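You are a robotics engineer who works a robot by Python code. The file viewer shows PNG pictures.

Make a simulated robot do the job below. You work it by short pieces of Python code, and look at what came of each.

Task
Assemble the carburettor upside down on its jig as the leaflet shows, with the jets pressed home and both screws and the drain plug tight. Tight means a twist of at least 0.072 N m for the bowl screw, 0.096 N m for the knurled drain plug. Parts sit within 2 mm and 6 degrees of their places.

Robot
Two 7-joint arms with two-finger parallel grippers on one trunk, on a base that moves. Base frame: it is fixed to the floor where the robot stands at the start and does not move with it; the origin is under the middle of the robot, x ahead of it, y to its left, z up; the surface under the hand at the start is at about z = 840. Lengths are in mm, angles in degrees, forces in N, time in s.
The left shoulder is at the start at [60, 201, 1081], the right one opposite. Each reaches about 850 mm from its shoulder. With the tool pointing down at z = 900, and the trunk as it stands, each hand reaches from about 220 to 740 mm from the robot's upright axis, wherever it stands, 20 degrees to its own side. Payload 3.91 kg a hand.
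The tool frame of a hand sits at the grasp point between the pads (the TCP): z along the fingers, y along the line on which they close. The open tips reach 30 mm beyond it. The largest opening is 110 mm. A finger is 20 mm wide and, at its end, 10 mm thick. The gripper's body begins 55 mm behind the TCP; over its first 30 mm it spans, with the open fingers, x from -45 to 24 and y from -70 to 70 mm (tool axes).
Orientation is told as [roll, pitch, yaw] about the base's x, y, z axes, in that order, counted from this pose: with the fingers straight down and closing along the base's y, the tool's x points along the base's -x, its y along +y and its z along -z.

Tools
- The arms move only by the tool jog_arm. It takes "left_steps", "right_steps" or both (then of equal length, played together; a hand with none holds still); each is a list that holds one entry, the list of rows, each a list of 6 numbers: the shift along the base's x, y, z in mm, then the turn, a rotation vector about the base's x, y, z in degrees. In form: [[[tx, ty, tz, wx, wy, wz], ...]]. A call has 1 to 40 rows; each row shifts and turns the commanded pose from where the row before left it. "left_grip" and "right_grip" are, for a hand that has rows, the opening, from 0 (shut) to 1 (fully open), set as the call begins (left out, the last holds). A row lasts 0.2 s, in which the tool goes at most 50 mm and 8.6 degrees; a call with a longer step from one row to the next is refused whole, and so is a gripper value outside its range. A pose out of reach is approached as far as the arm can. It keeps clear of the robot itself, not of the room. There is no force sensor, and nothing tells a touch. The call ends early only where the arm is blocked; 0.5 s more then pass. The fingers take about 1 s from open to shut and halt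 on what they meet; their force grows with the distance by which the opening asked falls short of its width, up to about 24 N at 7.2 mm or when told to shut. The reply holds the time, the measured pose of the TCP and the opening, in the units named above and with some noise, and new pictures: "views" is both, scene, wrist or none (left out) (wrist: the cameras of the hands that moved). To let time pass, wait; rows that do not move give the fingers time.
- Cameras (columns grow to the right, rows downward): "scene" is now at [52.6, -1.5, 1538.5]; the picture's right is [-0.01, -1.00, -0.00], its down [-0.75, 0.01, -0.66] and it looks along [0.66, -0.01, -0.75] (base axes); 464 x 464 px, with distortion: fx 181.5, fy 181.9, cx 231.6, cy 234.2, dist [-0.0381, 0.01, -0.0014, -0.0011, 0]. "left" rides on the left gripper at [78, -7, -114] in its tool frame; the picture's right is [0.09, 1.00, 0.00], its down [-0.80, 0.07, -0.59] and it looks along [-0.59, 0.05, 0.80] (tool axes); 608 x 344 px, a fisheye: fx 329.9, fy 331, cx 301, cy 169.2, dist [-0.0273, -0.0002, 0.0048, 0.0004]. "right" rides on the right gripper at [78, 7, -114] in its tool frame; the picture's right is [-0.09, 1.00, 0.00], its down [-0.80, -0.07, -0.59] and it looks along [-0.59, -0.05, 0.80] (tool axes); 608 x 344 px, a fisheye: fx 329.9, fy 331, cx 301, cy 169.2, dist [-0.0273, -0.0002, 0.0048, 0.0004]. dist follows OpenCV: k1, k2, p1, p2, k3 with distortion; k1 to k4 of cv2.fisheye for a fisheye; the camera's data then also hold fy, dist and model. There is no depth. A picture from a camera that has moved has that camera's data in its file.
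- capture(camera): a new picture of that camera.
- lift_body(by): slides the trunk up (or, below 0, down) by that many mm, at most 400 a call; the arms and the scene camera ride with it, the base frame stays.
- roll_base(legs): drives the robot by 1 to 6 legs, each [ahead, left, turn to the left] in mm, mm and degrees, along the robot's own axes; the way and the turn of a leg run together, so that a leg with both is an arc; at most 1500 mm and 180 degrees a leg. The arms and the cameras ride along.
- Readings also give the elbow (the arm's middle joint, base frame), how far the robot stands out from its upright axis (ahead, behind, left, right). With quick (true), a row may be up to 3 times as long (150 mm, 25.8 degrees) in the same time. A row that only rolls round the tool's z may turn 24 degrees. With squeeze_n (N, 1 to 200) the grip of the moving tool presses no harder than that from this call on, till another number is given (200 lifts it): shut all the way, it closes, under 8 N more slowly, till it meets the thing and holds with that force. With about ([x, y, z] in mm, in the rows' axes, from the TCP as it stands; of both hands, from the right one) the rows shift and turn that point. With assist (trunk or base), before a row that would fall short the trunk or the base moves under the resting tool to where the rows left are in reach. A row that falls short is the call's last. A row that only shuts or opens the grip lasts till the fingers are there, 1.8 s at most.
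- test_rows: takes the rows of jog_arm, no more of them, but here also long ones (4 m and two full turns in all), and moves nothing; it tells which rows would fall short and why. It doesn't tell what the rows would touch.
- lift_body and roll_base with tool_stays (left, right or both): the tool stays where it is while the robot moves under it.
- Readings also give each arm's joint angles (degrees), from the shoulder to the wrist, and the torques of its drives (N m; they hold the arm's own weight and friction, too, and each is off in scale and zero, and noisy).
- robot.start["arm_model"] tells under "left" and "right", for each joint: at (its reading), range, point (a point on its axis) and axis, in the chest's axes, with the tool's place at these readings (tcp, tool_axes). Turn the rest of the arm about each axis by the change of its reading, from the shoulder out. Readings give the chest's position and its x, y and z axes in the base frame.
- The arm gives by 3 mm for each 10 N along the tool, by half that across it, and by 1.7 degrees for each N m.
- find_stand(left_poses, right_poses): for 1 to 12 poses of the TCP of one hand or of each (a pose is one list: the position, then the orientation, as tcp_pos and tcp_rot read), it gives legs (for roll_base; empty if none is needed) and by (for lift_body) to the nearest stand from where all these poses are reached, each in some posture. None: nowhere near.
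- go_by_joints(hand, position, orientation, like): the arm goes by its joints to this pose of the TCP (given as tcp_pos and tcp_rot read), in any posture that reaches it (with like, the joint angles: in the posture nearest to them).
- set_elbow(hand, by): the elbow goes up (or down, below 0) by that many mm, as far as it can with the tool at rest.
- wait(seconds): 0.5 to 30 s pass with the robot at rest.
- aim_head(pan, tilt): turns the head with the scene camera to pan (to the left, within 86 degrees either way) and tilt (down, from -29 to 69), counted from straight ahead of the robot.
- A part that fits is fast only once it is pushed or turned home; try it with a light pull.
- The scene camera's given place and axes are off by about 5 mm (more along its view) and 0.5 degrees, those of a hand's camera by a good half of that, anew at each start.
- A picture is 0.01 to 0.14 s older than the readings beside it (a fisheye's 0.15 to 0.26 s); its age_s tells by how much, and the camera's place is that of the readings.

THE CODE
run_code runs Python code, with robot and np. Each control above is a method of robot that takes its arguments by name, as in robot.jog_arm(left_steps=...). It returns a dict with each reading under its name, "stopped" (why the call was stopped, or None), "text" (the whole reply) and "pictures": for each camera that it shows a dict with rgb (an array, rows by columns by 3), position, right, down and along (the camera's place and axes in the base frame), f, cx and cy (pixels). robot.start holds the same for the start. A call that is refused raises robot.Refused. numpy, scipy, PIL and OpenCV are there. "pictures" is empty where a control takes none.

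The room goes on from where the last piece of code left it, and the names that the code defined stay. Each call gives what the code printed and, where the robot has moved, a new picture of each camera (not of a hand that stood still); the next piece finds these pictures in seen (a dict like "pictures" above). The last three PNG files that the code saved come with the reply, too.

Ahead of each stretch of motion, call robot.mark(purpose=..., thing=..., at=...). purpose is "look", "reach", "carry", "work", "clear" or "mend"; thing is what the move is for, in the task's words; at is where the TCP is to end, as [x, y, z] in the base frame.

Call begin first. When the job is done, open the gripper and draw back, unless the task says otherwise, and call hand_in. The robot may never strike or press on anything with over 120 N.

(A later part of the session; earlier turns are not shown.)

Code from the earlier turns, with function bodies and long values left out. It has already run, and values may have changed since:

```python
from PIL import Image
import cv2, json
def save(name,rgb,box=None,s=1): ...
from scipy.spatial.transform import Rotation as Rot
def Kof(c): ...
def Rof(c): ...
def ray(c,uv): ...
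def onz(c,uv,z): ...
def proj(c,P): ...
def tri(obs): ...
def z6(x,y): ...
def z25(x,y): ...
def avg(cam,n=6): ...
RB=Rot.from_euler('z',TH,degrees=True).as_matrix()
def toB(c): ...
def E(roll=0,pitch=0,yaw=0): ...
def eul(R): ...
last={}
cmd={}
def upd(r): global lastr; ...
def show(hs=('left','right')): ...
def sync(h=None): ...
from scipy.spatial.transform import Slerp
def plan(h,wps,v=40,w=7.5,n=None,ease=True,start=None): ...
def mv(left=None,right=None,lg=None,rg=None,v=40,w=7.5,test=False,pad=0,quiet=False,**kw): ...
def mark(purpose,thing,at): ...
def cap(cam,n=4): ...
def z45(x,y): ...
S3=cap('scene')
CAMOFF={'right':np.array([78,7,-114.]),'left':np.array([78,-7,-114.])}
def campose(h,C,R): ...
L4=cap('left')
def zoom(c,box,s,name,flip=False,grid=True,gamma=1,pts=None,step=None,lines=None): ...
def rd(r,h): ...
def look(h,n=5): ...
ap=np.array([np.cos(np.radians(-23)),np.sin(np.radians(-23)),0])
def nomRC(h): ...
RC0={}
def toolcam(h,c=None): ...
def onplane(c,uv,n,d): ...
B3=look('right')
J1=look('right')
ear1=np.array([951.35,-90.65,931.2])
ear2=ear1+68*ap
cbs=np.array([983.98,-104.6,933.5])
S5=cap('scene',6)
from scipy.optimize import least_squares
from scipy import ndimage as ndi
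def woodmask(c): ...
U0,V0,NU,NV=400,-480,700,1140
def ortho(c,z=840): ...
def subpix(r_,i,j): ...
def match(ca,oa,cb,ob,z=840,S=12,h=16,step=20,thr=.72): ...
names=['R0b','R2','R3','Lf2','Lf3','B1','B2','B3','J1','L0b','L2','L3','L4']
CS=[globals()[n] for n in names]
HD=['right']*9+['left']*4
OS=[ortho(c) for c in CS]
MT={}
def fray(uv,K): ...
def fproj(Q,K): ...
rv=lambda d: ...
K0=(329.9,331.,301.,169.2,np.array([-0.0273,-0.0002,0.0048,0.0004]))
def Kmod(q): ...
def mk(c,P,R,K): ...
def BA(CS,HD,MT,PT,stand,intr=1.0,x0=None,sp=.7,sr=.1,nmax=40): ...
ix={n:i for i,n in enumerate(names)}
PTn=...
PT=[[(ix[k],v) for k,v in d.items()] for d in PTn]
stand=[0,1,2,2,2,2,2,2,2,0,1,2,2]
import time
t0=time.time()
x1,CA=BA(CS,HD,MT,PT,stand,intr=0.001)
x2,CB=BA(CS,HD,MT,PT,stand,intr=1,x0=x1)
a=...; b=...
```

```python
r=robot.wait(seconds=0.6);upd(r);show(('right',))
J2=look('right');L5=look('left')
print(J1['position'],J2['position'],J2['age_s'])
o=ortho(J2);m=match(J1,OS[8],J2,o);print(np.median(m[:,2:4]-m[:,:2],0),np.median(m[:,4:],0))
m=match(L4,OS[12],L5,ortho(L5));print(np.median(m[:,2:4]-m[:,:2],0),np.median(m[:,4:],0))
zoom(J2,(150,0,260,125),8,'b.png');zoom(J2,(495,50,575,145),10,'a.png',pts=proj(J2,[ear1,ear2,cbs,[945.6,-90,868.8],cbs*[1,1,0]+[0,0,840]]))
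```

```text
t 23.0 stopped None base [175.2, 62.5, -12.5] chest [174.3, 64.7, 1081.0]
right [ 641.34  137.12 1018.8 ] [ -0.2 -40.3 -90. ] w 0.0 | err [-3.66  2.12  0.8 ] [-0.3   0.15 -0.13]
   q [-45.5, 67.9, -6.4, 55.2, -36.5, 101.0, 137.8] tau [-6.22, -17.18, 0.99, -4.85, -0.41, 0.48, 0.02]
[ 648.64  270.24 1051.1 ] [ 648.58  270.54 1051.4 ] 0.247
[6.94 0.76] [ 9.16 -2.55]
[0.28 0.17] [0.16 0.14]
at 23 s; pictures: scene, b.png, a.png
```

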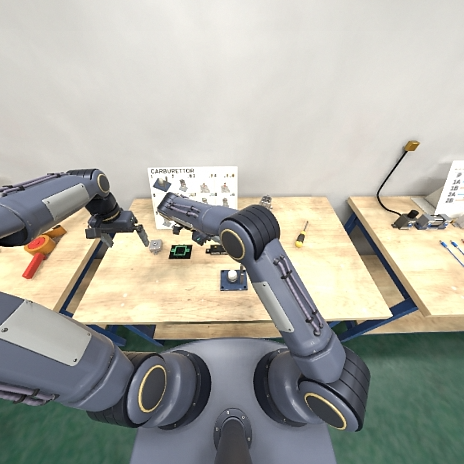

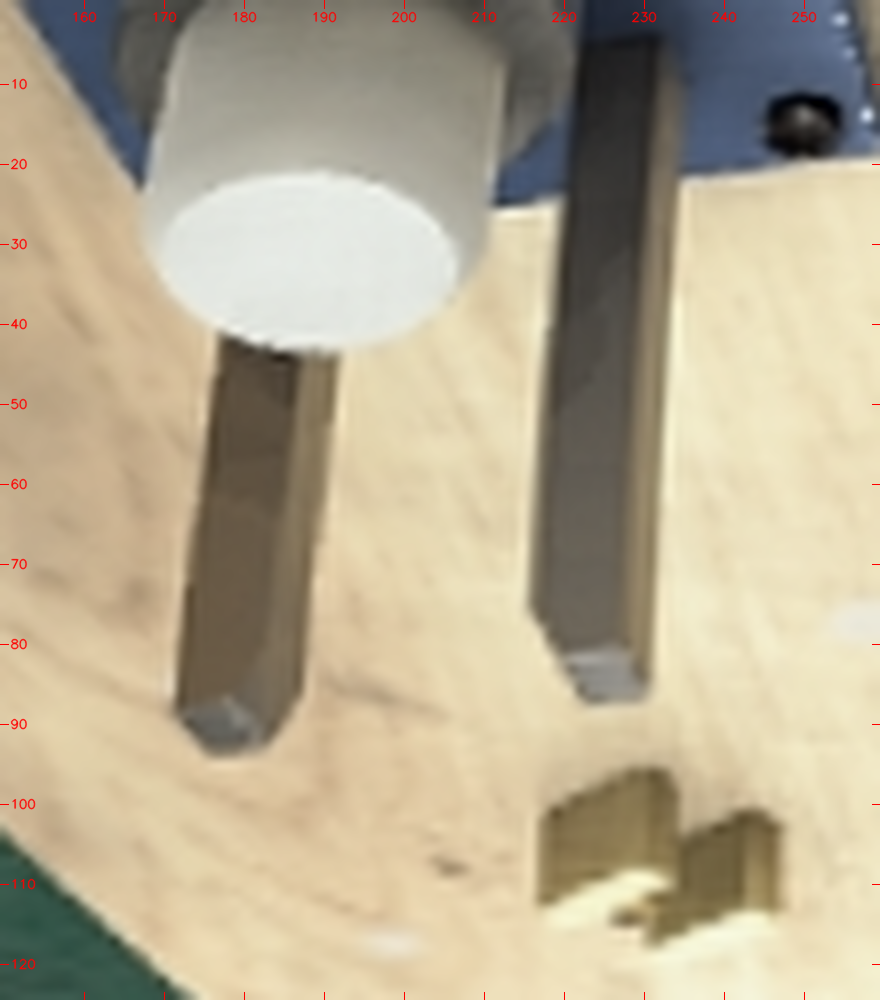

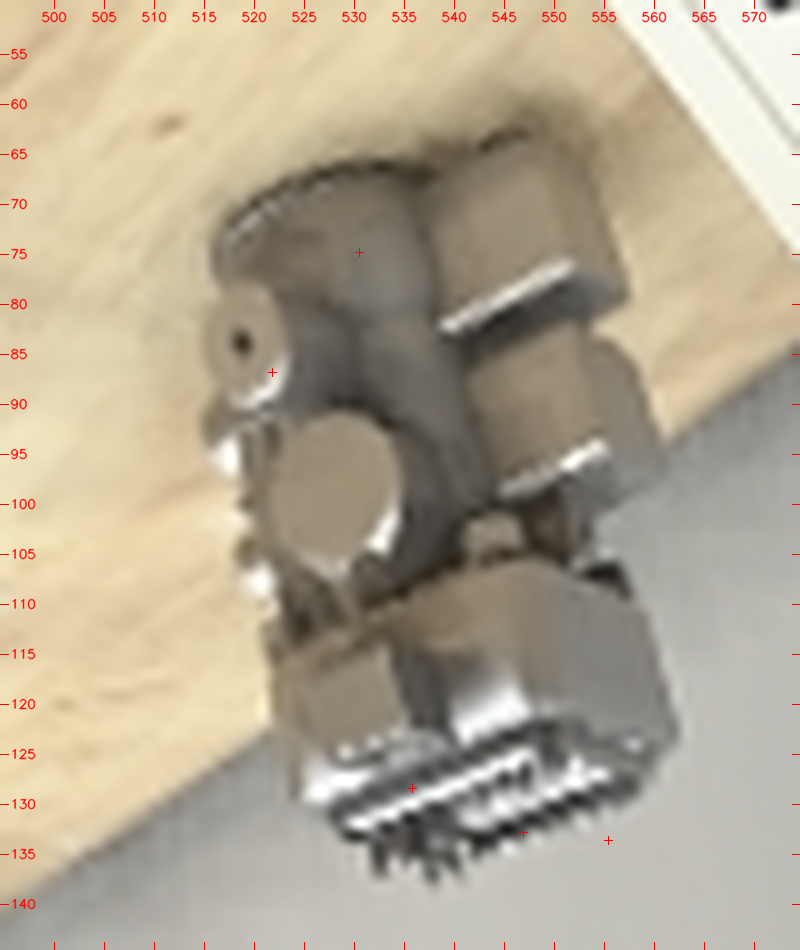

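```python
from scipy.sparse import lil_matrix
def BA(CS,HD,MT,PT,sig,intr=1e-3,x0=None,nmax=25,pr=True):
    n=len(CS);P0=[c['position'] for c in CS];R0_=[Rof(c) for c in CS];G=23
    M={k:(m if len(m)<=nmax else m[np.random.RandomState(0).choice(len(m),nmax,replace=False)]) for k,m in MT.items()}
    def pose(x,i):
        o=0 if HD[i]=='right' else 1;m=x[6*o:6*o+6];d=x[G+6*i:G+6*i+6]
        return (P0[i]+R0_[i]@m[:3]+d[:3],rv(d[3:])@R0_[i]@rv(m[3:]),Kmod(x[12+5*o:17+5*o]))
    def rpair(ps,z,a,b):
        m=M[a,b];Pa,Ra,Ka=ps[a];Pb,Rb,Kb=ps[b]
        d=fray(m[:,:2],Ka)@Ra.T;Xa=Pa+d*((z-Pa[2])/d[:,2])[:,None]
        d=fray(m[:,2:4],Kb)@Rb.T;Xb=Pb+d*((z-Pb[2])/d[:,2])[:,None]
        e=(Xa-Xb)[:,:2].ravel()/.3;return e/(1+(e/2)**2)**.25
    def rpt(ps,obs):
        A=np.zeros((3,3));bb=np.zeros(3)
        for i,uv in obs:
            d=ps[i][1]@fray(np.array([uv],float),ps[i][2])[0];Mx=np.eye(3)-np.outer(d,d);A+=Mx;bb+=Mx@ps[i][0]
        X=np.linalg.solve(A,bb)
        e=np.concatenate([(fproj(((X-ps[i][0])@ps[i][1])[None],ps[i][2])[0]-uv)/.35 for i,uv in obs]);return e/(1+(e/2)**2)**.25
    blocks=[(set(k),(lambda ps,z,k=k:rpair(ps,z,*k))) for k in M]+[({i for i,_ in o},(lambda ps,z,o=o:rpt(ps,o))) for o in PT]
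    sg=np.r_[np.tile([2.5,2.5,2.5,.3,.3,.3],2),intr*np.tile([1,2,2,.5,.1],2),10,np.concatenate([[s[0]]*3+[s[1]]*3 for s in sig])]
    x=np.zeros(G+6*n)
    if x0 is not None: x[:len(x0)]=x0
    for it in range(12):
        ps=[pose(x,i) for i in range(n)];rs=[f(ps,840+x[22]) for s,f in blocks];off=np.r_[0,np.cumsum([len(a) for a in rs])]
        J=np.zeros((off[-1],len(x)))
        for j in range(len(x)):
            if 12<=j<22 and intr<.01: continue
            y=x.copy();y[j]+=1e-4
            if j<G: p2=[pose(y,i) for i in range(n)];i=None
            else: i=(j-G)//6;p2=list(ps);p2[i]=pose(y,i)
            for b,(s,f) in enumerate(blocks):
                if i is None or i in s: J[off[b]:off[b+1],j]=(f(p2,840+y[22])-rs[b])/1e-4
        e=np.concatenate(rs);H=J.T@J+np.diag(sg**-2.);dx=-np.linalg.solve(H,J.T@e+x/sg**2);x=x+dx*(1 if it>2 else .6)
        if np.abs(dx).max()<.01:break
    sd=np.sqrt(np.diag(np.linalg.inv(H)))
    if pr:
        print('it',it,'cost',e@e/2,(x/sg)@(x/sg)/2,'rms',e.std()*.3)
        print('mount R',x[:6],sd[:6]);print('mount L',x[6:12],sd[6:12]);print('intr',x[12:22],sd[12:22]);print('z',840+x[22],sd[22])
    return x,[mk(c,*pose(x,i)) for i,c in enumerate(CS)]
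def addpic(name,c,h,s=(.6,.1),guess=None):
    names.append(name);CS.append(c);HD.append(h);SIG.append(s);ix[name]=len(CS)-1
    o=ortho(c);OS.append(o);b=len(CS)-1;cnt=0
    for a in range(b):
        m=match(CS[a],OS[a],c,o)
        if len(m)>=4: MT[a,b]=m;cnt+=len(m)
    print(name,'matches',cnt)
SIG=[(1.5,.15),(4,.3),(4,.3),(4,.5),(4,.5),(5,.6),(3,.3),(.6,.1),(8,1),(1.5,.15),(4,.3),(4,.3),(1,.15)]
addpic('J2',J2,'right');addpic('L5',L5,'left')
PTn[0]['J2']=(188,32.1);PTn[3]['J2']=(250,15)
PTn+=[dict(B1=(308.2,94.3),B2=(302,160.5),B3=(306.5,158.7))];PTn[4]['B3']=(301,129);PTn[5]['B3']=(281.5,.5)
mkPT=lambda:[[(ix[k],v) for k,v in d.items()] for d in PTn]
t0=time.time();x1,CA=BA(CS,HD,MT,mkPT(),SIG);print(time.time()-t0)
x2,CB=BA(CS,HD,MT,mkPT(),SIG,intr=1,x0=x1)
for n_,a,b in zip(names,x1[23:].reshape(-1,6),x2[23:].reshape(-1,6)): print(n_,a,b)
for d in PTn: print(tri([(CA[ix[k]],v) for k,v in d.items()]))
```

```text
J2 matches 433
L5 matches 753
it 5 cost 474.16392425444906 12.44397739309404 rms 0.1910428874335621
mount R [-0.8   2.8   2.87 -0.11  0.14  0.08] [0.98 1.64 0.99 0.07 0.11 0.08]
mount L [-2.49  1.21 -1.35 -0.18  0.02  0.16] [1.37 1.55 1.24 0.07 0.09 0.1 ]
intr [0. 0. 0. 0. 0. 0. 0. 0. 0. 0.] [0. 0. 0. 0. 0. 0. 0. 0. 0. 0.]
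z 841.4268624831298 2.0475343840299813
6.305281639099121
it 5 cost 448.40687956852236 17.91747823537441 rms 0.1857773857256258
mount R [-0.76  2.54  1.01 -0.01  0.51  0.08] [1.01 1.65 1.05 0.09 0.14 0.08]
mount L [-2.69  0.67 -2.36 -0.25  0.33  0.23] [1.38 1.6  1.41 0.11 0.13 0.11]
intr [ 0.67  2.15 -0.28 -0.22  0.03  0.4   1.98 -0.09 -0.15  0.02] [0.14 0.5  0.29 0.06 0.07 0.19 0.53 0.34 0.1  0.08]
z 841.8717870611507 2.056779020846654
R0b [ 1.85  1.09 -1.16 -0.07  0.06  0.01] [ 2.16  0.85 -1.35  0.1  -0.01  0.11]
R2 [-1.64  1.07 -1.19 -0.07 -0.04  0.09] [-1.28  1.05 -1.2   0.08 -0.07  0.16]
R3 [-5.44  1.85 -0.83 -0.01 -0.22 -0.03] [-5.13  1.98 -0.96  0.15 -0.23  0.02]
Lf2 [-0.6  -0.76  0.55 -0.09 -0.   -0.1 ] [-1.13 -0.95  0.25 -0.08  0.05 -0.16]
Lf3 [-0.9  -0.1  -0.92  0.06  0.08  0.07] [ 0.8   1.28 -1.38 -0.03  0.14 -0.36]
B1 [ 0.52 -0.79 -1.33  0.11 -0.03  0.25] [ 0.55 -0.95 -1.9   0.15  0.02  0.26]
B2 [-0.13 -0.48 -1.29  0.07  0.11  0.08] [-0.3  -0.53 -1.69  0.07  0.12  0.07]
B3 [-0.11 -0.17 -0.07  0.    0.   -0.03] [-0.26 -0.2  -0.46  0.01  0.02 -0.03]
J1 [-0.   -1.8   1.51  0.06 -0.67  1.04] [ 0.09 -1.74  1.9   0.09 -0.65  0.99]
L0b [ 3.45  0.68  0.14 -0.08 -0.    0.03] [ 3.24  0.62  0.   -0.05 -0.02  0.1 ]
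L2 [ 0.11  1.19  0.73  0.14 -0.04 -0.1 ] [ 0.25  1.29  0.91  0.19  0.01 -0.06]
L3 [-4.09  2.54  1.04  0.08 -0.32 -0.11] [-4.03  2.67  1.16  0.13 -0.25 -0.09]
L4 [-0.27 -0.03  0.1   0.04  0.01  0.  ] [-0.29 -0.05  0.13  0.04  0.   -0.01]
J2 [ 0.01  0.06  0.33 -0.02 -0.03  0.03] [ 0.13  0.13  0.76  0.01 -0.01 -0.02]
L5 [-0.35 -0.2   0.02  0.04  0.02 -0.01] [-0.37 -0.22  0.05  0.05  0.01 -0.02]
(array([561.78,  87.49, 904.86]), [[-0.1, 0.0], [0.3, -0.2], [0.0, -0.0], [-0.0, 0.1], [0.3, 0.4]])
(array([525.2 ,  37.99, 854.96]), [[-0.1, -0.0], [-0.0, -0.1], [0.1, 0.2]])
(array([526.12, 127.52, 854.93]), [[0.0, 0.1], [0.0, -0.3], [-0.0, 0.1]])
(array([596.63,  37.21, 854.34]), [[-0.0, 0.1], [-0.1, -0.2], [-0.2, 0.1]])
(array([955.7 , -93.56, 931.39]), [[-0.1, -0.2], [-0.7, 0.0], [0.1, 0.1], [0.5, 0.0]])
(array([955.42, -99.01, 866.48]), [[0.0, 0.1], [-0.2, -0.1], [-0.4, -0.1], [0.7, 0.2]])
(array([ 989.22, -107.62,  932.8 ]), [[-0.0, 0.0], [-0.3, 0.1], [0.3, -0.1]])
at 23 s; pictures: none, as the robot has not moved
```

```python
MOUNT={'right':x1[:6].copy(),'left':x1[6:12].copy()};ZT=840+x1[22]
def cal(c,h):
    m=MOUNT[h];R=Rof(c);return mk(c,c['position']+R@m[:3],R@rv(m[3:]),K0)
cJ=CA[ix['J2']]
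print(proj(cJ,[[955.7,-93.56,931.39],[955.42,-99.01,866.48],[989.2,-107.6,932.8]]))
print(onz(cJ,(518.7,83.8),866.5))
c=CA[ix['B3']];print(c['position'])
print(onz(c,[(242.5,145),(364.5,135),(255,161),(352,161),(277.3,123.5),(321.7,120.5)],931.4))
print(onz(CA[ix['B1']],[(305,64),(310.5,112)],931.4))
tcR=cal(toolcam('right'),'right');print(tcR['position'])
print(onplane(tcR,[(228.3,111.3),(235,144),(377.8,98.3),(377,135),(301,103),(191,116),(418,97)],(0,0,1),30))
Rt=Rof(B3)@RC0['right'].T;Pt=B3['position']-Rt@CAMOFF['right']
print((np.array([[955.7,-93.56,931.39],[989.2,-107.6,931.4]])-Pt)@Rt)
```

```text
[[537.28 125.7 ]
 [523.54  84.75]
 [548.41 129.53]]
[944.41 -96.65 866.5 ]
[853.79 -45.39 973.03]
[[ 957.75 -121.57  931.4 ]
 [ 976.12  -75.57  931.4 ]
 [ 981.71 -131.71  931.4 ]
 [1013.13  -92.97  931.4 ]
 [ 945.79  -97.94  931.4 ]
 [ 952.16  -84.04  931.4 ]]
[[ 955.95  -93.61  931.4 ]
 [1019.72 -120.13  931.4 ]]
[  74.13    5.85 -113.35]
[[  6.61 -35.64  30.  ]
 [-12.46 -35.93  30.  ]
 [  7.19  37.43  30.  ]
 [-13.52  37.62  30.  ]
 [  7.3    0.26  30.  ]
 [  6.5  -55.63  30.  ]
 [  7.07  58.15  30.  ]]
[[ 15.07   0.79  -8.82]
 [-12.68   0.84  14.62]]
at 23 s; pictures: none, as the robot has not moved
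```

```python
C=lambda n:CA[ix[n]]
print('upper side block',tri([(C('B1'),(355.5,39.5)),(C('B2'),(369.5,77.5)),(C('B3'),(373,76)),(C('Lf3'),(57.5,144.5))]))
print('lower side block',tri([(C('B1'),(357.5,10.5)),(C('B2'),(370.5,34)),(C('B3'),(375,32)),(C('Lf3'),(63.5,123))]))
print('pipe',tri([(C('B1'),(256,45)),(C('B2'),(231,84)),(C('B3'),(234,82))]))
print('ear low',tri([(C('B1'),(317,40)),(C('B2'),(313.5,92)),(C('B3'),(319.5,90.5))]))
print('ear top',tri([(C('B1'),(318,57)),(C('B2'),(316,122.5)),(C('B3'),(321.7,120.5))]))
print('blk low',tri([(C('B1'),(337,41)),(C('B2'),(345,86.5)),(C('B3'),(349.5,84.5))]))
print('plain cyl',tri([(C('B1'),(302.5,16.5)),(C('B2'),(292,49.5)),(C('B3'),(297,47.5)),(C('Lf3'),(26.3,137.3))]))
```

```text
upper side block (array([999.97, -72.76, 893.26]), [[-0.0, -0.0], [-0.6, -0.1], [0.3, -0.2], [0.1, 0.2]])
lower side block (array([1001.27,  -67.66,  866.41]), [[-0.2, 0.1], [0.5, -0.1], [0.1, 0.4], [-0.1, -0.2]])
pipe (array([ 975.18, -139.49,  888.7 ]), [[-0.2, -0.1], [-0.6, 0.0], [0.9, 0.1]])
ear low (array([954.78, -84.71, 918.48]), [[-0.3, 0.0], [-0.0, 0.0], [0.5, -0.1]])
ear top (array([954.27, -84.7 , 930.59]), [[0.2, 0.0], [-0.7, -0.2], [0.4, 0.1]])
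blk low (array([975.4 , -78.92, 908.21]), [[0.3, -0.0], [-0.6, -0.2], [0.3, 0.2]])
plain cyl (array([962.45, -95.92, 890.74]), [[-0.5, 0.7], [0.6, -0.4], [1.1, -0.0], [-0.3, -0.3]])
at 23 s; pictures: none, as the robot has not moved
```

```python
def settle(t=.5):
    r=robot.wait(seconds=t);upd(r)
def tcpcam(c,h):
    Rt=Rof(c)@RC0[h].T;return c['position']-Rt@CAMOFF[h],Rt
def looks(h,name=None,add=True,t=.5):
    if t: settle(t)
    c=look(h)
    P,R=tcpcam(c,h);print(h,'camTCP',P,eul(R),'read',last[h][0],eul(last[h][1]),'cmd',cmd[h][0],'w',c['w'])
    if name:
        globals()[name]=c
        if add: addpic(name,c,h)
    return c
Rg=E(0,-55,-23);Bc=np.array([981,-105,931.])
pre=Bc-ap*58+[0,0,48]
path=[([800,10,1020],E(0,-47,-55)),(pre,Rg)]
mark('mend','carburettor body',Bc)
mv(right=path,rg=75,v=40,w=7)
looks('right','B4');zoom(B4,(220,0,400,180),6,'a.png')
```

```text
t 25.7 stopped None base [175.2, 62.5, -12.5] chest [175.4, 63.8, 1080.1]
right [926.47 -80.1  980.8 ] [  0.2 -55.2 -23.1] w 75.3 | err [-1.14  2.24  1.8 ] [ 0.03 -0.23  0.06]
   q [-16.2, 63.7, -12.9, 59.8, -79.6, 31.6, 90.4] tau [-8.46, -18.6, 0.73, -5.29, -0.39, 0.01, 0.05]
right camTCP [926.53 -80.21 978.8 ] [  0.08 -55.25 -23.02] read [926.35 -80.02 980.7 ] [  0.2 -55.3 -23.2] cmd [927.61 -82.34 979.  ] w 75.3
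B4 matches 146
at 26 s; pictures: scene, right, a.png
```

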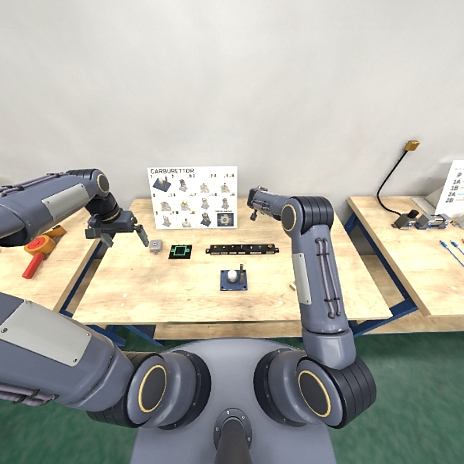

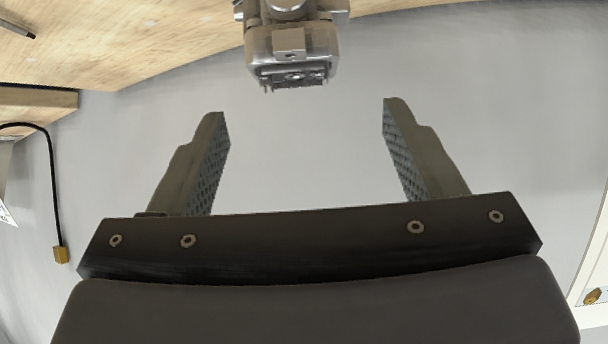

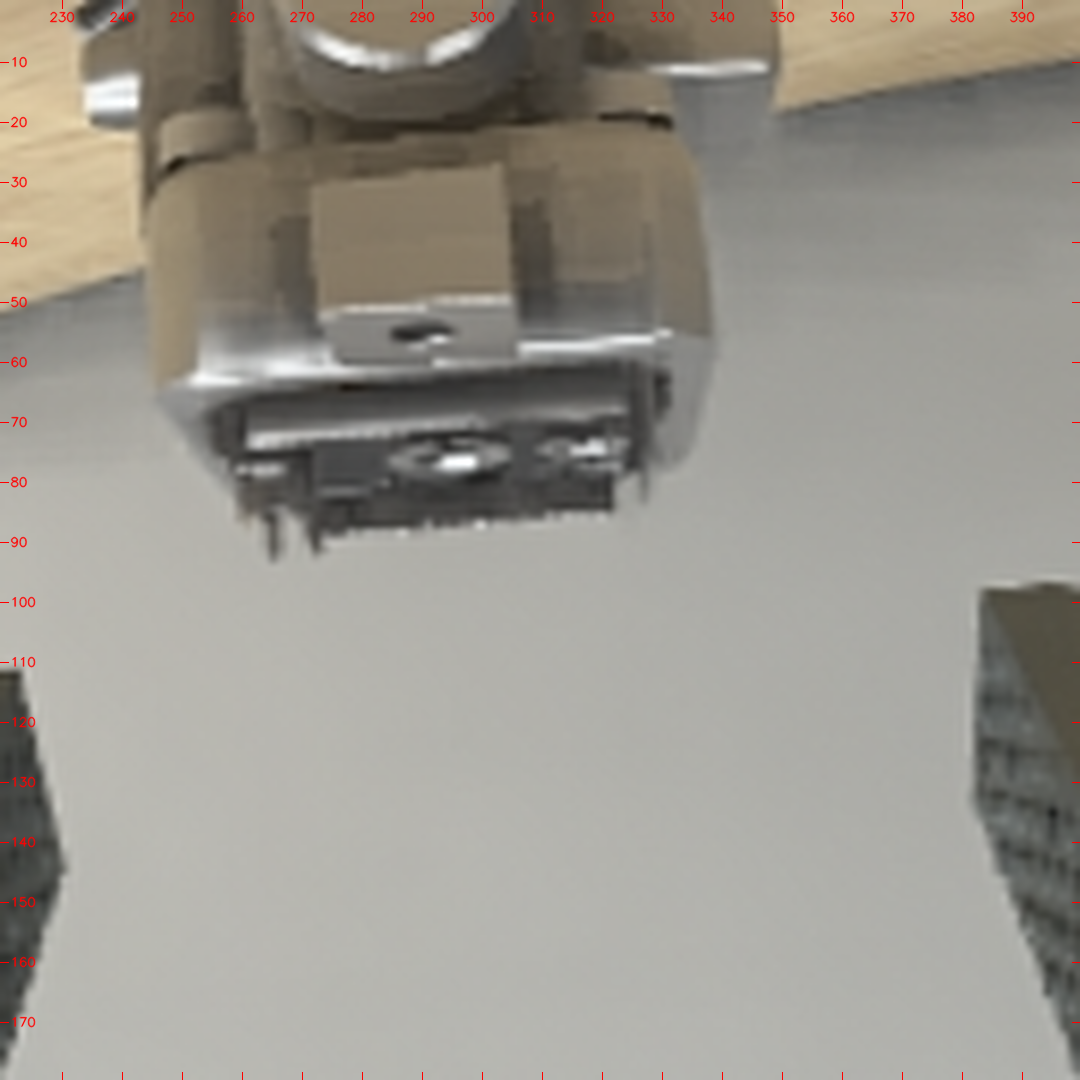

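```python
cB4=cal(B4,'right');c0=np.array([989.2,-107.6,0])
BP=np.array([[955.7,-93.56,931.39],[989.2,-107.6,932.8],[954.78,-84.71,918.48],[954.27,-84.7,930.59],[999.97,-72.76,893.26],[975.18,-139.49,888.7],[955.42,-99.01,866.48]])
uv=np.array([(290.3,54.7),(294.5,76),(303,27),(305,49),(347.5,10.5),(234,16)])
def f(x):
    P=(BP-c0)@rv([0,0,x[2]]).T+c0+[x[0],x[1],x[3]]
    return np.r_[(proj(cB4,P[:6])-uv).ravel(),proj(cJ,P[6])-(518.7,83.8),x[3]/1]
s=least_squares(f,np.zeros(4));print(s.x,s.fun)
```

```text
[-12.21   1.67  -1.25  -0.24] [-0.47  0.27 -0.65 -0.25  0.52 -0.28  0.05  0.11  0.32  0.22  0.42  0.24 -0.55 -0.2  -0.24]
at 26 s; pictures: none, as the robot has not moved
```

```python
Bc=c0+[-12.2,1.7,931.2];yw=-23.9;ap=np.array([np.cos(np.radians(yw)),np.sin(np.radians(yw)),0])
off=np.array([-1.1,2.2,0.]);Rg=E(0,-54.8,yw)
G=Bc-3*ap+[0,0,-7]-off-0.5*Rg[:,1]
mark('mend','carburettor body',G)
mv(right=[(G,Rg)],v=25)
looks('right','B5');zoom(B5,(200,0,420,215),4.5,'a.png')
mv(right=[(G,Rg)],rg=0,pad=3)
looks('right','B6',add=False);zoom(B6,(200,0,420,215),4.5,'b.png');show(('right',))
```

```text
t 27.8 stopped None base [175.2, 62.5, -12.5] chest [175.6, 63.7, 1080.1]
right [ 974.9  -106.47  925.7 ] [ -0.1 -55.1 -24. ] w 75.3 | err [-0.26  0.87  1.5 ] [-0.17 -0.25 -0.18]
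   q [-8.6, 76.5, -9.1, 40.4, -74.2, 32.0, 79.6] tau [-8.85, -19.42, 0.85, -5.88, -0.42, -0.22, 0.06]
right camTCP [ 974.28 -106.64  924.19] [ -0.28 -55.02 -23.79] read [ 974.86 -106.28  925.5 ] [ -0.1 -55.1 -24. ] cmd [ 975.15 -107.34  924.2 ] w 75.3
B5 matches 175
t 29.7 stopped None base [175.2, 62.5, -12.5] chest [175.4, 63.7, 1080.1]
right [ 974.74 -106.2   926.  ] [ -0.2 -54.8 -23.9] w 52.3 | err [-0.41  1.14  1.8 ] [-0.11  0.05 -0.16]
   q [-8.5, 76.4, -8.9, 40.3, -73.9, 32.1, 79.2] tau [-8.77, -18.09, 1.31, -4.99, -0.06, -0.37, 0.17]
right camTCP [ 973.7  -107.03  925.11] [ -0.21 -54.87 -23.94] read [ 974.72 -106.1   926.  ] [ -0.2 -54.8 -23.9] cmd [ 975.15 -107.34  924.2 ] w 52.3
t 30.2 stopped None base [175.2, 62.5, -12.5] chest [175.4, 63.7, 1080.1]
right [ 974.72 -106.1   926.  ] [ -0.2 -54.8 -23.9] w 52.3 | err [-0.43  1.24  1.8 ] [-0.11  0.05 -0.16]
   q [-8.5, 76.5, -8.9, 40.3, -73.9, 32.1, 79.2] tau [-8.72, -17.56, 1.62, -4.76, 0.04, -0.25, 0.13]
at 30 s; pictures: scene, right, a.png, b.png
```

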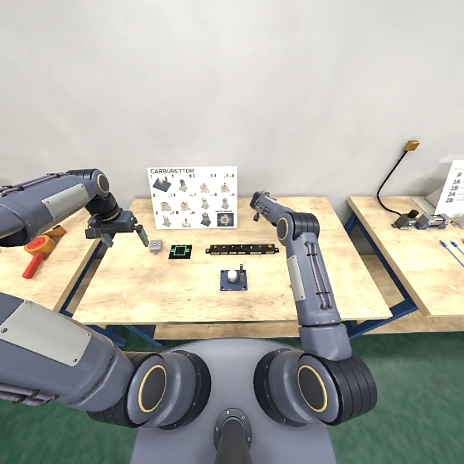

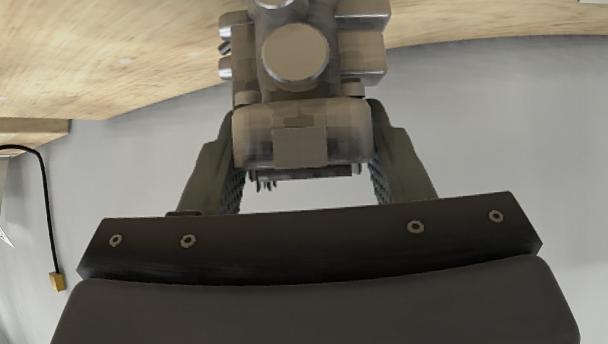

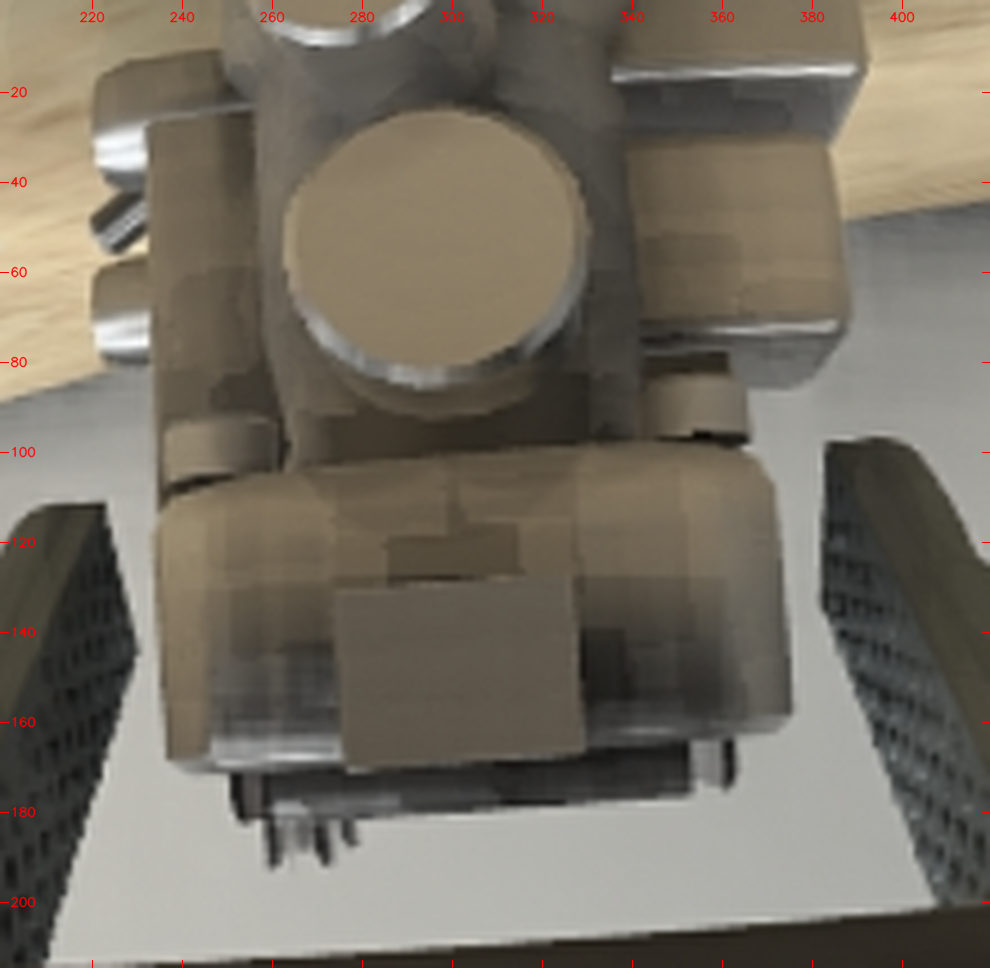

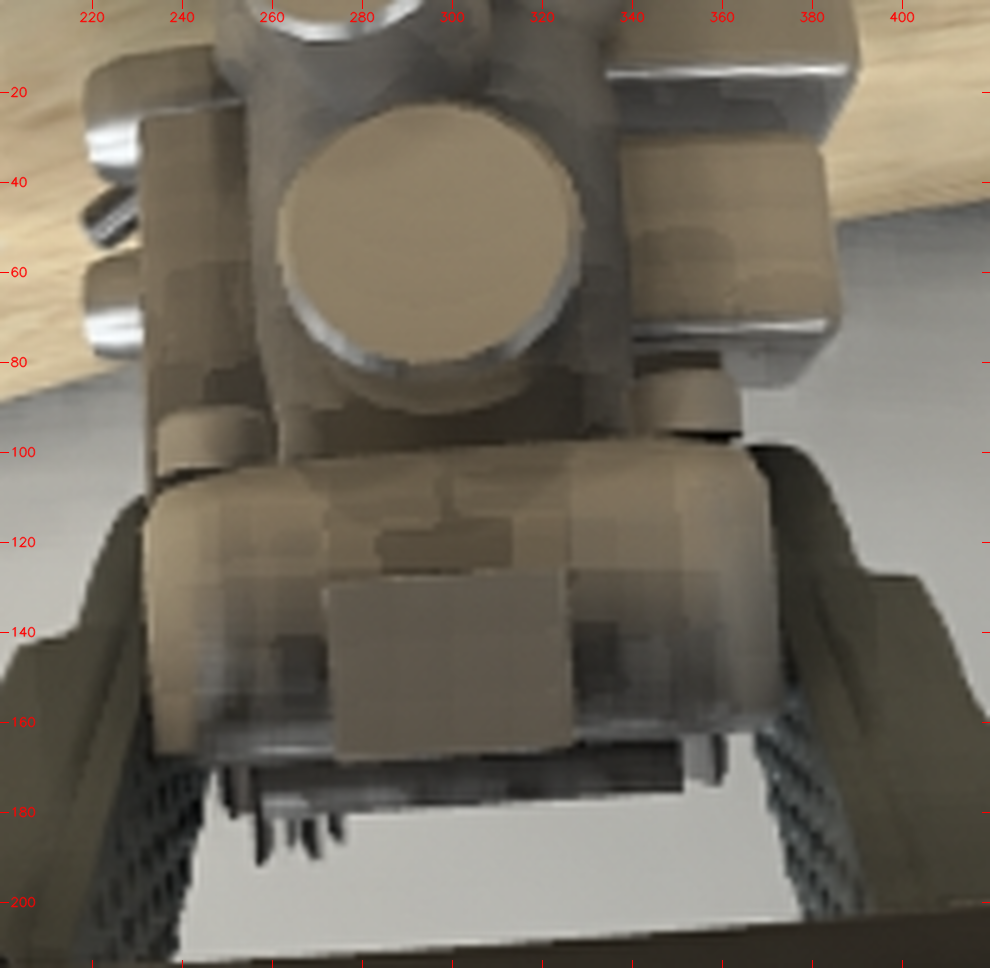

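```python
mark('carry','carburettor body',G+[0,0,10])
mv(right=[(G+[0,0,10],Rg)],v=3)
looks('right','B7',add=False);zoom(B7,(200,0,420,215),4.5,'b.png');show(('right',))
```

```text
t 31.6 stopped None base [175.2, 62.5, -12.5] chest [175.8, 63.6, 1080.1]
right [ 974.06 -106.34  936.3 ] [  0.3 -54.7 -24.4] w 52.3 | err [-1.1  1.   2.1] [ 0.2   0.02 -0.26]
   q [-8.6, 75.3, -8.3, 40.7, -73.2, 32.5, 78.0] tau [-8.93, -21.67, 1.49, -6.95, -0.46, -0.3, 0.0]
right camTCP [ 973.02 -106.71  934.51] [  0.37 -54.8  -24.28] read [ 974.19 -106.52  936.5 ] [  0.3 -54.7 -24.4] cmd [ 975.15 -107.34  934.2 ] w 52.3
t 32.1 stopped None base [175.2, 62.5, -12.5] chest [175.8, 63.6, 1080.1]
right [ 974.19 -106.52  936.5 ] [  0.3 -54.7 -24.4] w 52.3 | err [-0.96  0.83  2.3 ] [ 0.2   0.02 -0.26]
   q [-8.6, 75.3, -8.3, 40.7, -73.2, 32.5, 78.0] tau [-9.28, -21.56, 0.9, -6.7, -0.58, -0.27, 0.03]
at 32 s; pictures: scene, right, b.png
```

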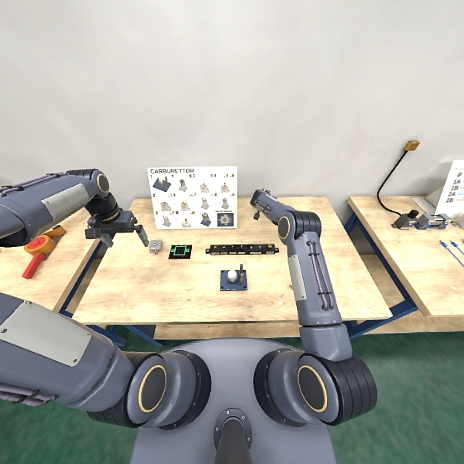

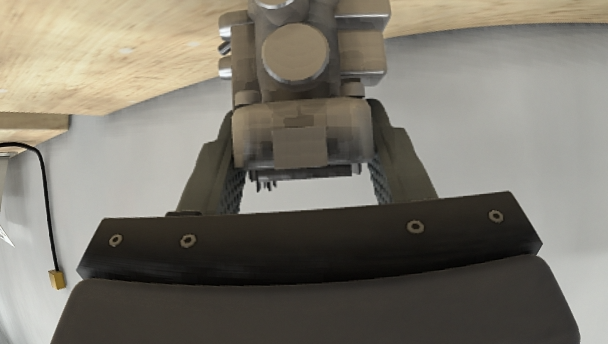

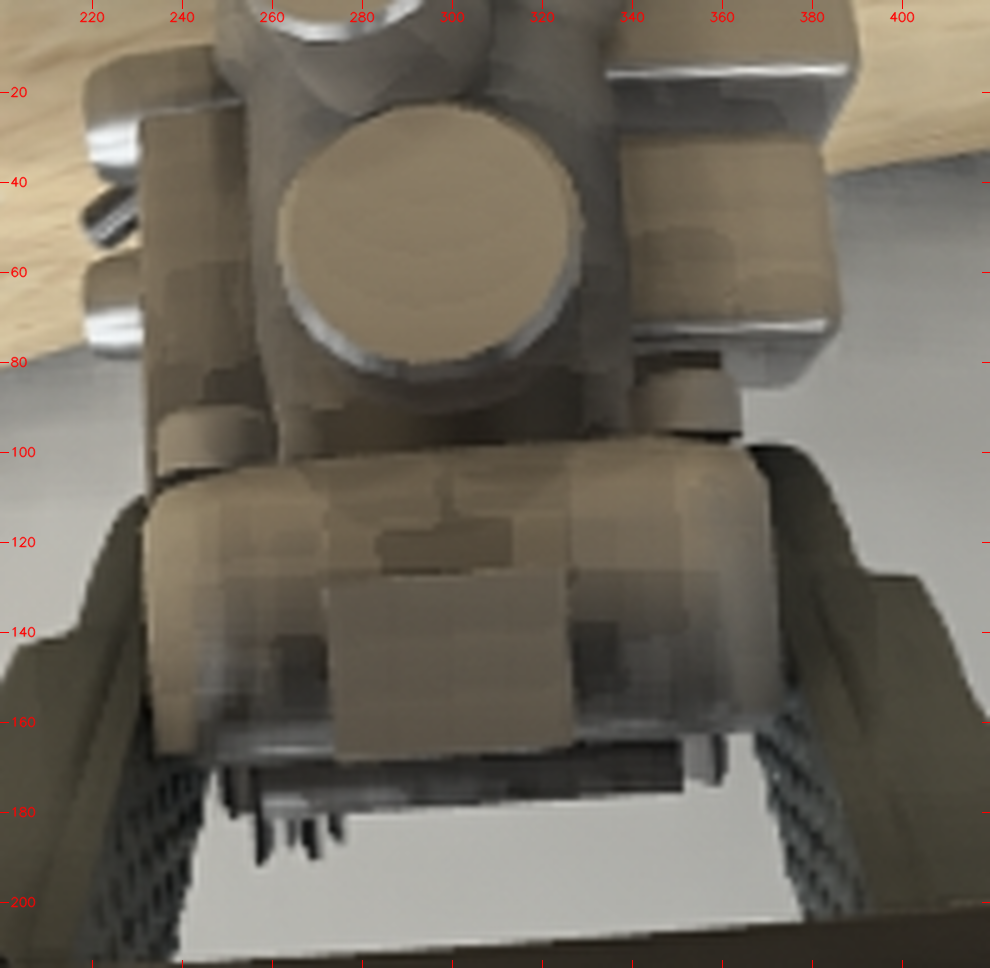

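```python
def plan(h,wps,v=40,w=7.5,n=None,ease=True,start=None):
    P0,R0_=start or cmd[h]
    Ps=[P0]+[np.array(a,float) for a,b in wps]; Rs=[R0_]
    for a,b in wps: Rs.append(Rs[-1] if b is None else b)
    L=[max(np.linalg.norm(Ps[i+1]-Ps[i])/v,np.degrees(Rot.from_matrix(Rs[i+1]@Rs[i].T).magnitude())/w,1e-3) for i in range(len(wps))]
    T=np.r_[0,np.cumsum(L)]
    big=v>12
    N=n or max(1,int(np.ceil(T[-1]+((2 if T[-1]>4 else 1 if T[-1]>1.2 else 0) if big else 0)-1e-6)))
    wt=np.ones(N)
    if big and N>=6 and N-2>=T[-1]-1e-6: wt[[0,-1]]=.3;wt[[1,-2]]=.7
    elif big and N>=3: wt[[0,-1]]=.5
    s=np.clip(np.r_[0,np.cumsum(wt)]/wt.sum()*T[-1],0,T[-1])
    PP=np.array([np.interp(s,T,np.array(Ps)[:,k]) for k in range(3)]).T
    RR=Slerp(T,Rot.from_matrix(Rs))(s)
    rows=[np.r_[RB@(PP[i+1]-PP[i]),RB@np.degrees((RR[i+1]*RR[i].inv()).as_rotvec())].tolist() for i in range(N)]
    return rows,(Ps[-1].copy(),Rs[-1].copy())
Rj=E(0,-54.8,-90)
path=[(G+[-12,4,45],Rg),(G+[-50,20,72],E(0,-54.8,-28)),([790,20,1003],E(0,-54.8,-56)),([640,150,1003],Rj)]
mv(right=path+[([562,92,1003],Rj),([562,92,950],Rj)],test=True)
mark('carry','carburettor body',[562,92,960])
mv(right=path,v=24,w=4)
looks('right','J3');zoom(J3,(100,0,420,215),4,'a.png')
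```

```text
every row is in reach
t 37.6 stopped None base [175.2, 62.5, -12.5] chest [174.4, 63.5, 1079.9]
right [ 640.2   150.25 1003.8 ] [  0.1 -55.  -90.1] w 52.3 | err [0.2  0.25 0.8 ] [-0.2  -0.06 -0.02]
   q [-48.7, 79.1, -10.3, 44.9, -41.4, 111.6, 135.7] tau [-6.41, -19.77, 0.03, -5.29, -0.8, 0.86, 0.0]
right camTCP [ 640.66  150.78 1002.46] [  0.1  -55.03 -90.05] read [ 640.08  150.33 1003.9 ] [  0.1 -55.  -90.1] cmd [ 640.  150. 1003.] w 52.3
J3 matches 69
at 38 s; pictures: scene, right, a.png
```

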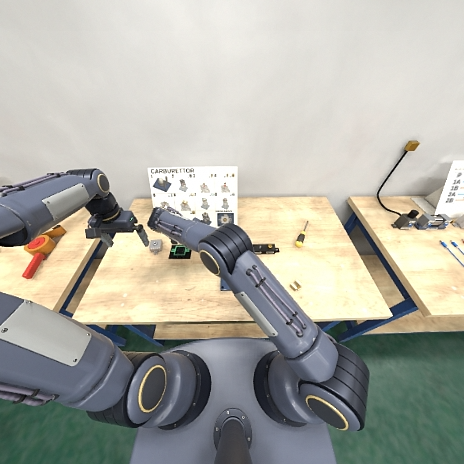

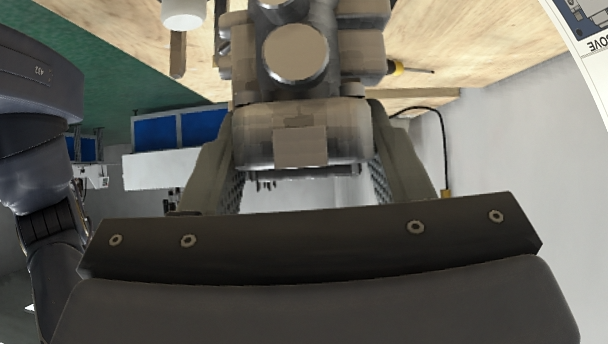

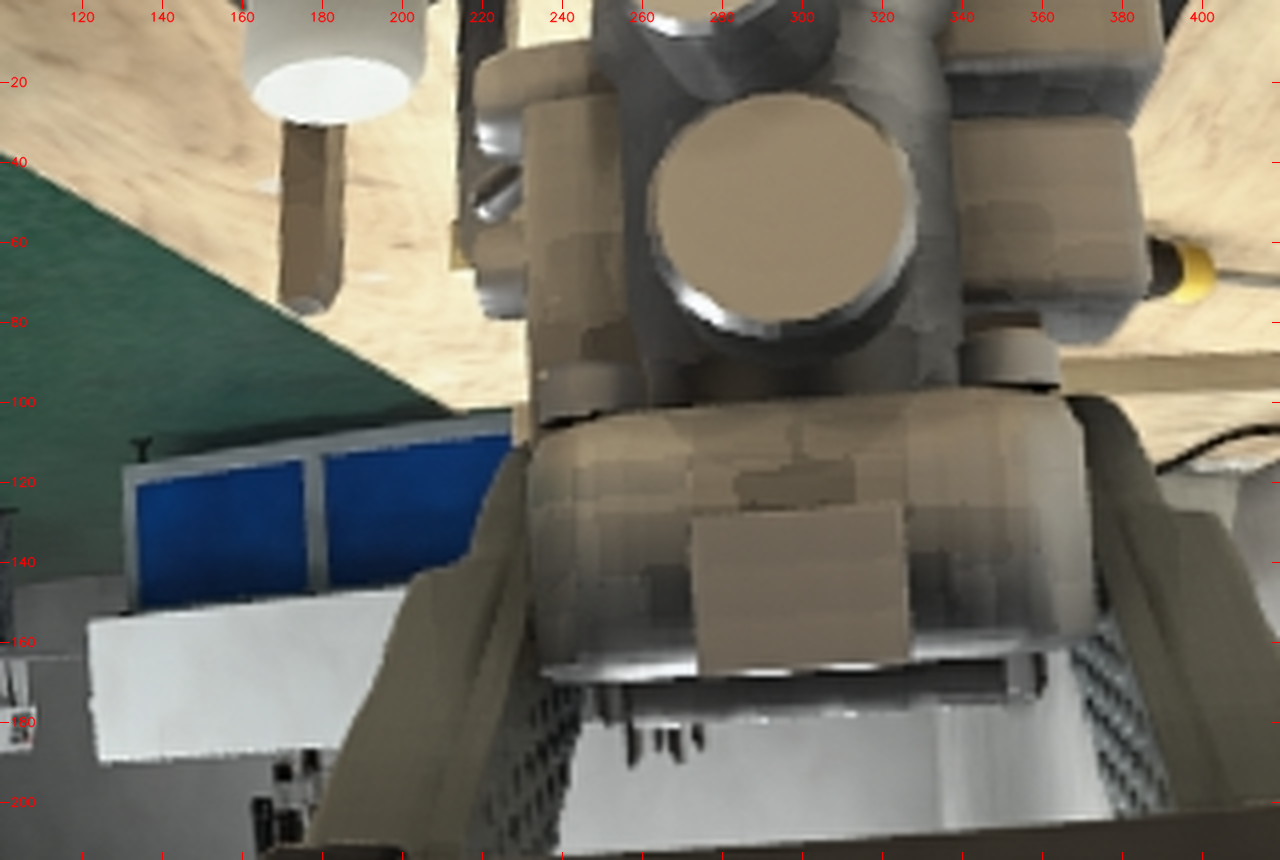

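```python
PTn[0]['J3']=(182.6,22.1)
PTn+=[dict(B4=(305,49),B5=(329,166.3)),dict(B4=(303,27),B5=(327.5,127)),dict(B4=(347.5,10.5),B5=(386,72))]
x1,CA=BA(CS,HD,MT,mkPT(),SIG,x0=x1)
for n_ in ('B4','B5','J2','J3'):print(n_,x1[23:].reshape(-1,6)[ix[n_]])
TP=[tri([(C(k),v) for k,v in d.items()]) for d in PTn]
for t in TP:print(t)
ZT=840+x1[22]
def circ(P,r,n=48):
    a=np.linspace(0,2*np.pi,n+1);return np.array(P,float)+np.c_[r*np.cos(a),r*np.sin(a),0*a]
cb0=TP[6][0]*[1,1,0]
zoom(C('Lf3'),(5,88,75,135),13,'a.png',lines=[proj(C('Lf3'),circ(cb0+[0,0,ZT+1],21)),proj(C('Lf3'),circ(cb0+[0,0,ZT+1],23))])
sh=(TP[7][0]+TP[8][0])/2;print(sh)
ce=sh+41*ap-7.6*np.array([-ap[1],ap[0],0]);print(ce)
zoom(C('J2'),(505,55,565,100),14,'b.png',lines=[proj(C('J2'),circ([ce[0],ce[1],ZT+1],21)),proj(C('J2'),circ([ce[0],ce[1],ZT+1],23))])
m=TP[0][0]
zoom(C('J2'),(160,0,230,55),13,'c.png',lines=[proj(C('J2'),circ(m,13.5)),proj(C('J2'),circ(m-[0,0,3],16))])
```

```text
it 4 cost 561.1906369723672 16.100612055834254 rms 0.18859080391945518
mount R [-0.95  2.24  3.36 -0.13  0.08  0.12] [0.93 1.24 0.8  0.06 0.1  0.06]
mount L [-2.7   1.36 -0.69 -0.18 -0.02  0.22] [1.18 1.33 1.06 0.07 0.09 0.1 ]
intr [0. 0. 0. 0. 0. 0. 0. 0. 0. 0.] [0. 0. 0. 0. 0. 0. 0. 0. 0. 0.]
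z 841.0270257023801 1.4896513713861808
B4 [ 0.61  0.01  0.11  0.02 -0.04  0.01]
B5 [-0.21  0.36  0.09  0.07 -0.02  0.03]
J2 [ 0.52  0.12  0.6  -0.01 -0.01  0.02]
J3 [-0.63 -0.12 -0.57  0.02  0.01 -0.  ]
(array([561.94,  87.37, 904.32]), [[-0.1, -0.0], [0.4, -0.2], [-0.0, -0.1], [-0.0, -0.1], [0.2, 0.2], [0.3, 0.4]])
(array([525.33,  37.88, 854.55]), [[-0.1, -0.0], [-0.0, -0.1], [0.1, 0.2]])
(array([526.37, 127.39, 854.51]), [[0.0, 0.1], [0.0, -0.3], [-0.0, 0.1]])
(array([596.75,  37.01, 853.94]), [[-0.0, 0.1], [-0.1, -0.2], [-0.2, 0.1]])
(array([955.54, -94.17, 930.95]), [[-0.2, -0.2], [-0.9, 0.0], [0.1, 0.1], [0.8, 0.1]])
(array([955.34, -99.72, 866.02]), [[0.0, 0.1], [-0.2, -0.2], [-0.5, -0.1], [0.9, 0.3]])
(array([ 989.01, -108.29,  932.34]), [[-0.1, 0.0], [-0.4, 0.1], [0.5, -0.1]])
(array([943.01, -82.48, 930.17]), [[-0.1, 0.0], [0.2, -0.0]])
(array([942.58, -82.1 , 918.71]), [[0.3, -0.1], [-0.5, 0.1]])
(array([987.9 , -71.44, 893.38]), [[-0.0, 0.0], [0.0, -0.0]])
[942.79 -82.29 924.44]
[ 977.2  -105.85  924.44]
at 38 s; pictures: a.png, b.png, c.png
```

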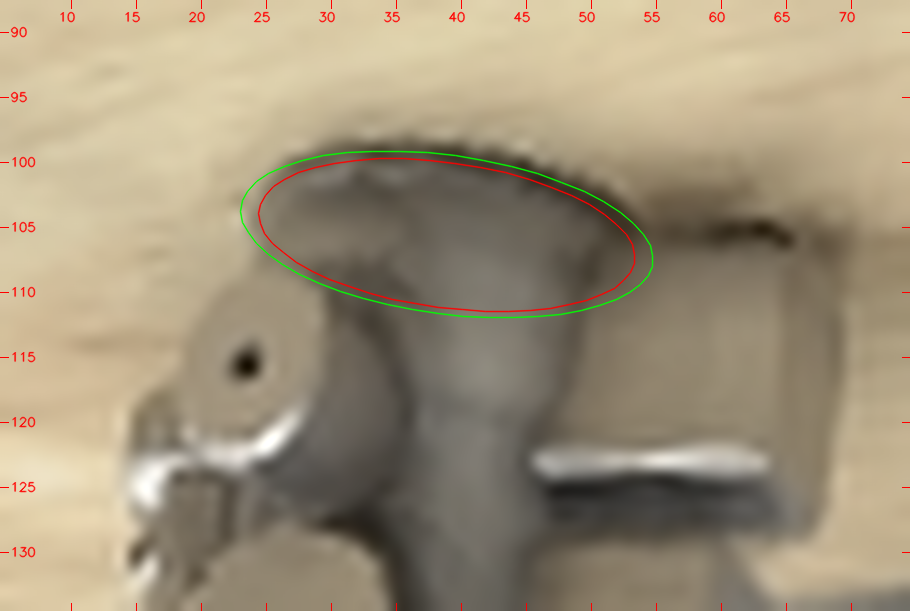

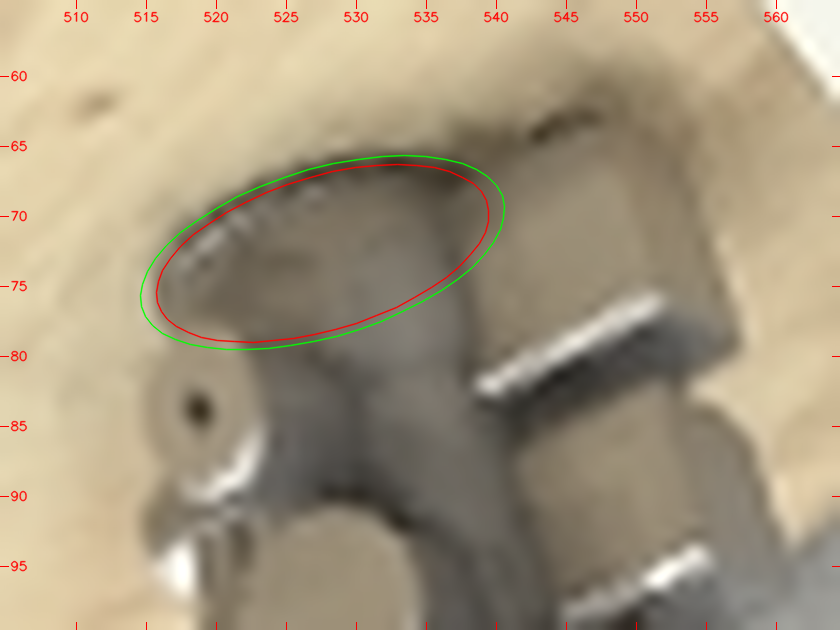

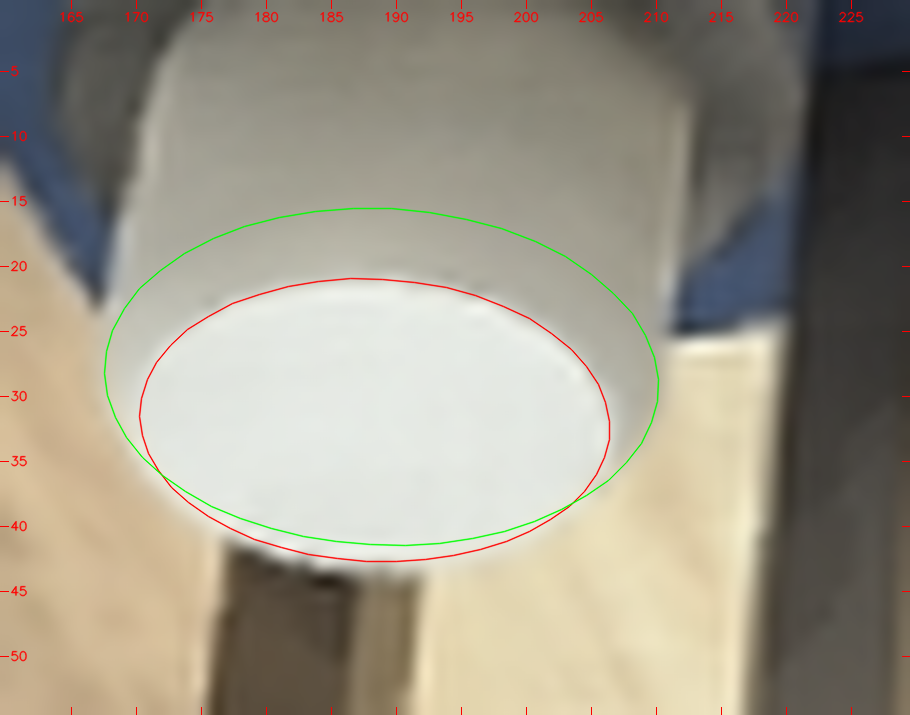

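```python
MOUNT={'right':x1[:6].copy(),'left':x1[6:12].copy()}
c5=C('B5');R5=Rof(c5);Qb=R5.T@(np.array([977.2,-105.85,ZT])-c5['position'])+[-.4,-.3,0]
Rdes=rv([0,0,-90.68+23.9])@R5
MAND=TP[0][0].copy()
c3=C('J3');R3_=Rof(c3)
print('body bottom now',c3['position']+R3_@Qb)
dR=Rdes@R3_.T;print(np.degrees(Rot.from_matrix(dR).as_rotvec()))
# tool pose from true camera pose
def camrel(h):
    m=MOUNT[h];return CAMOFF[h]+RC0[h]@m[:3],RC0[h]@rv(m[3:])
def tool_of(c,h):
    o,Rc=camrel(h);Rt=Rof(c)@Rc.T;return c['position']-Rt@o,Rt
Pt,Rt=tool_of(c3,'right');Bt=Rt.T@(c3['position']+R3_@Qb-Pt);print('true tcp',Pt,'bottom in tool',Bt)
offP=cmd['right'][0]-Pt
Rn=dR@cmd['right'][1]
def bodyat(z): return (np.array([MAND[0],MAND[1],z])-dR@Rt@Bt+offP,Rn)
print(bodyat(910)[0],eul(Rn))
mark('carry','carburettor body',bodyat(872)[0])
mv(right=[(bodyat(918)[0]+[8,8,0],Rn),bodyat(910)],v=20)
looks('right','J4');J4c=cal(J4,'right');print('bottom',J4c['position']+Rof(J4c)@Qb,MAND)
zoom(J4,(100,0,520,215),3,'a.png')
```

```text
body bottom now [641.43 148.   918.31]
[-0.01  0.13 -0.79]
true tcp [ 640.03  150.66 1001.85] bottom in tool [66.91  1.35 50.09]
[560.74  89.4  994.7 ] [ -0.23 -54.81 -90.6 ]
t 40.1 stopped None base [175.2, 62.5, -12.5] chest [174.0, 64.8, 1082.0]
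right [559.65  90.7  994.7 ] [  0.  -55.1 -90.8] w 52.3 | err [-1.08  1.3   0.  ] [-0.29 -0.13 -0.01]
   q [-53.6, 64.4, -12.0, 78.5, -36.1, 98.3, 148.6] tau [-5.39, -16.05, 0.26, -4.17, -0.52, 1.08, 0.02]
right camTCP [559.58  90.68 994.75] [ -0.1  -55.06 -90.81] read [559.54  90.27 994.5 ] [  0.  -55.1 -90.8] cmd [560.74  89.4  994.7 ] w 52.3
J4 matches 28
bottom [560.8   87.92 911.21] [561.94  87.37 904.32]
at 41 s; pictures: scene, right, a.png
```

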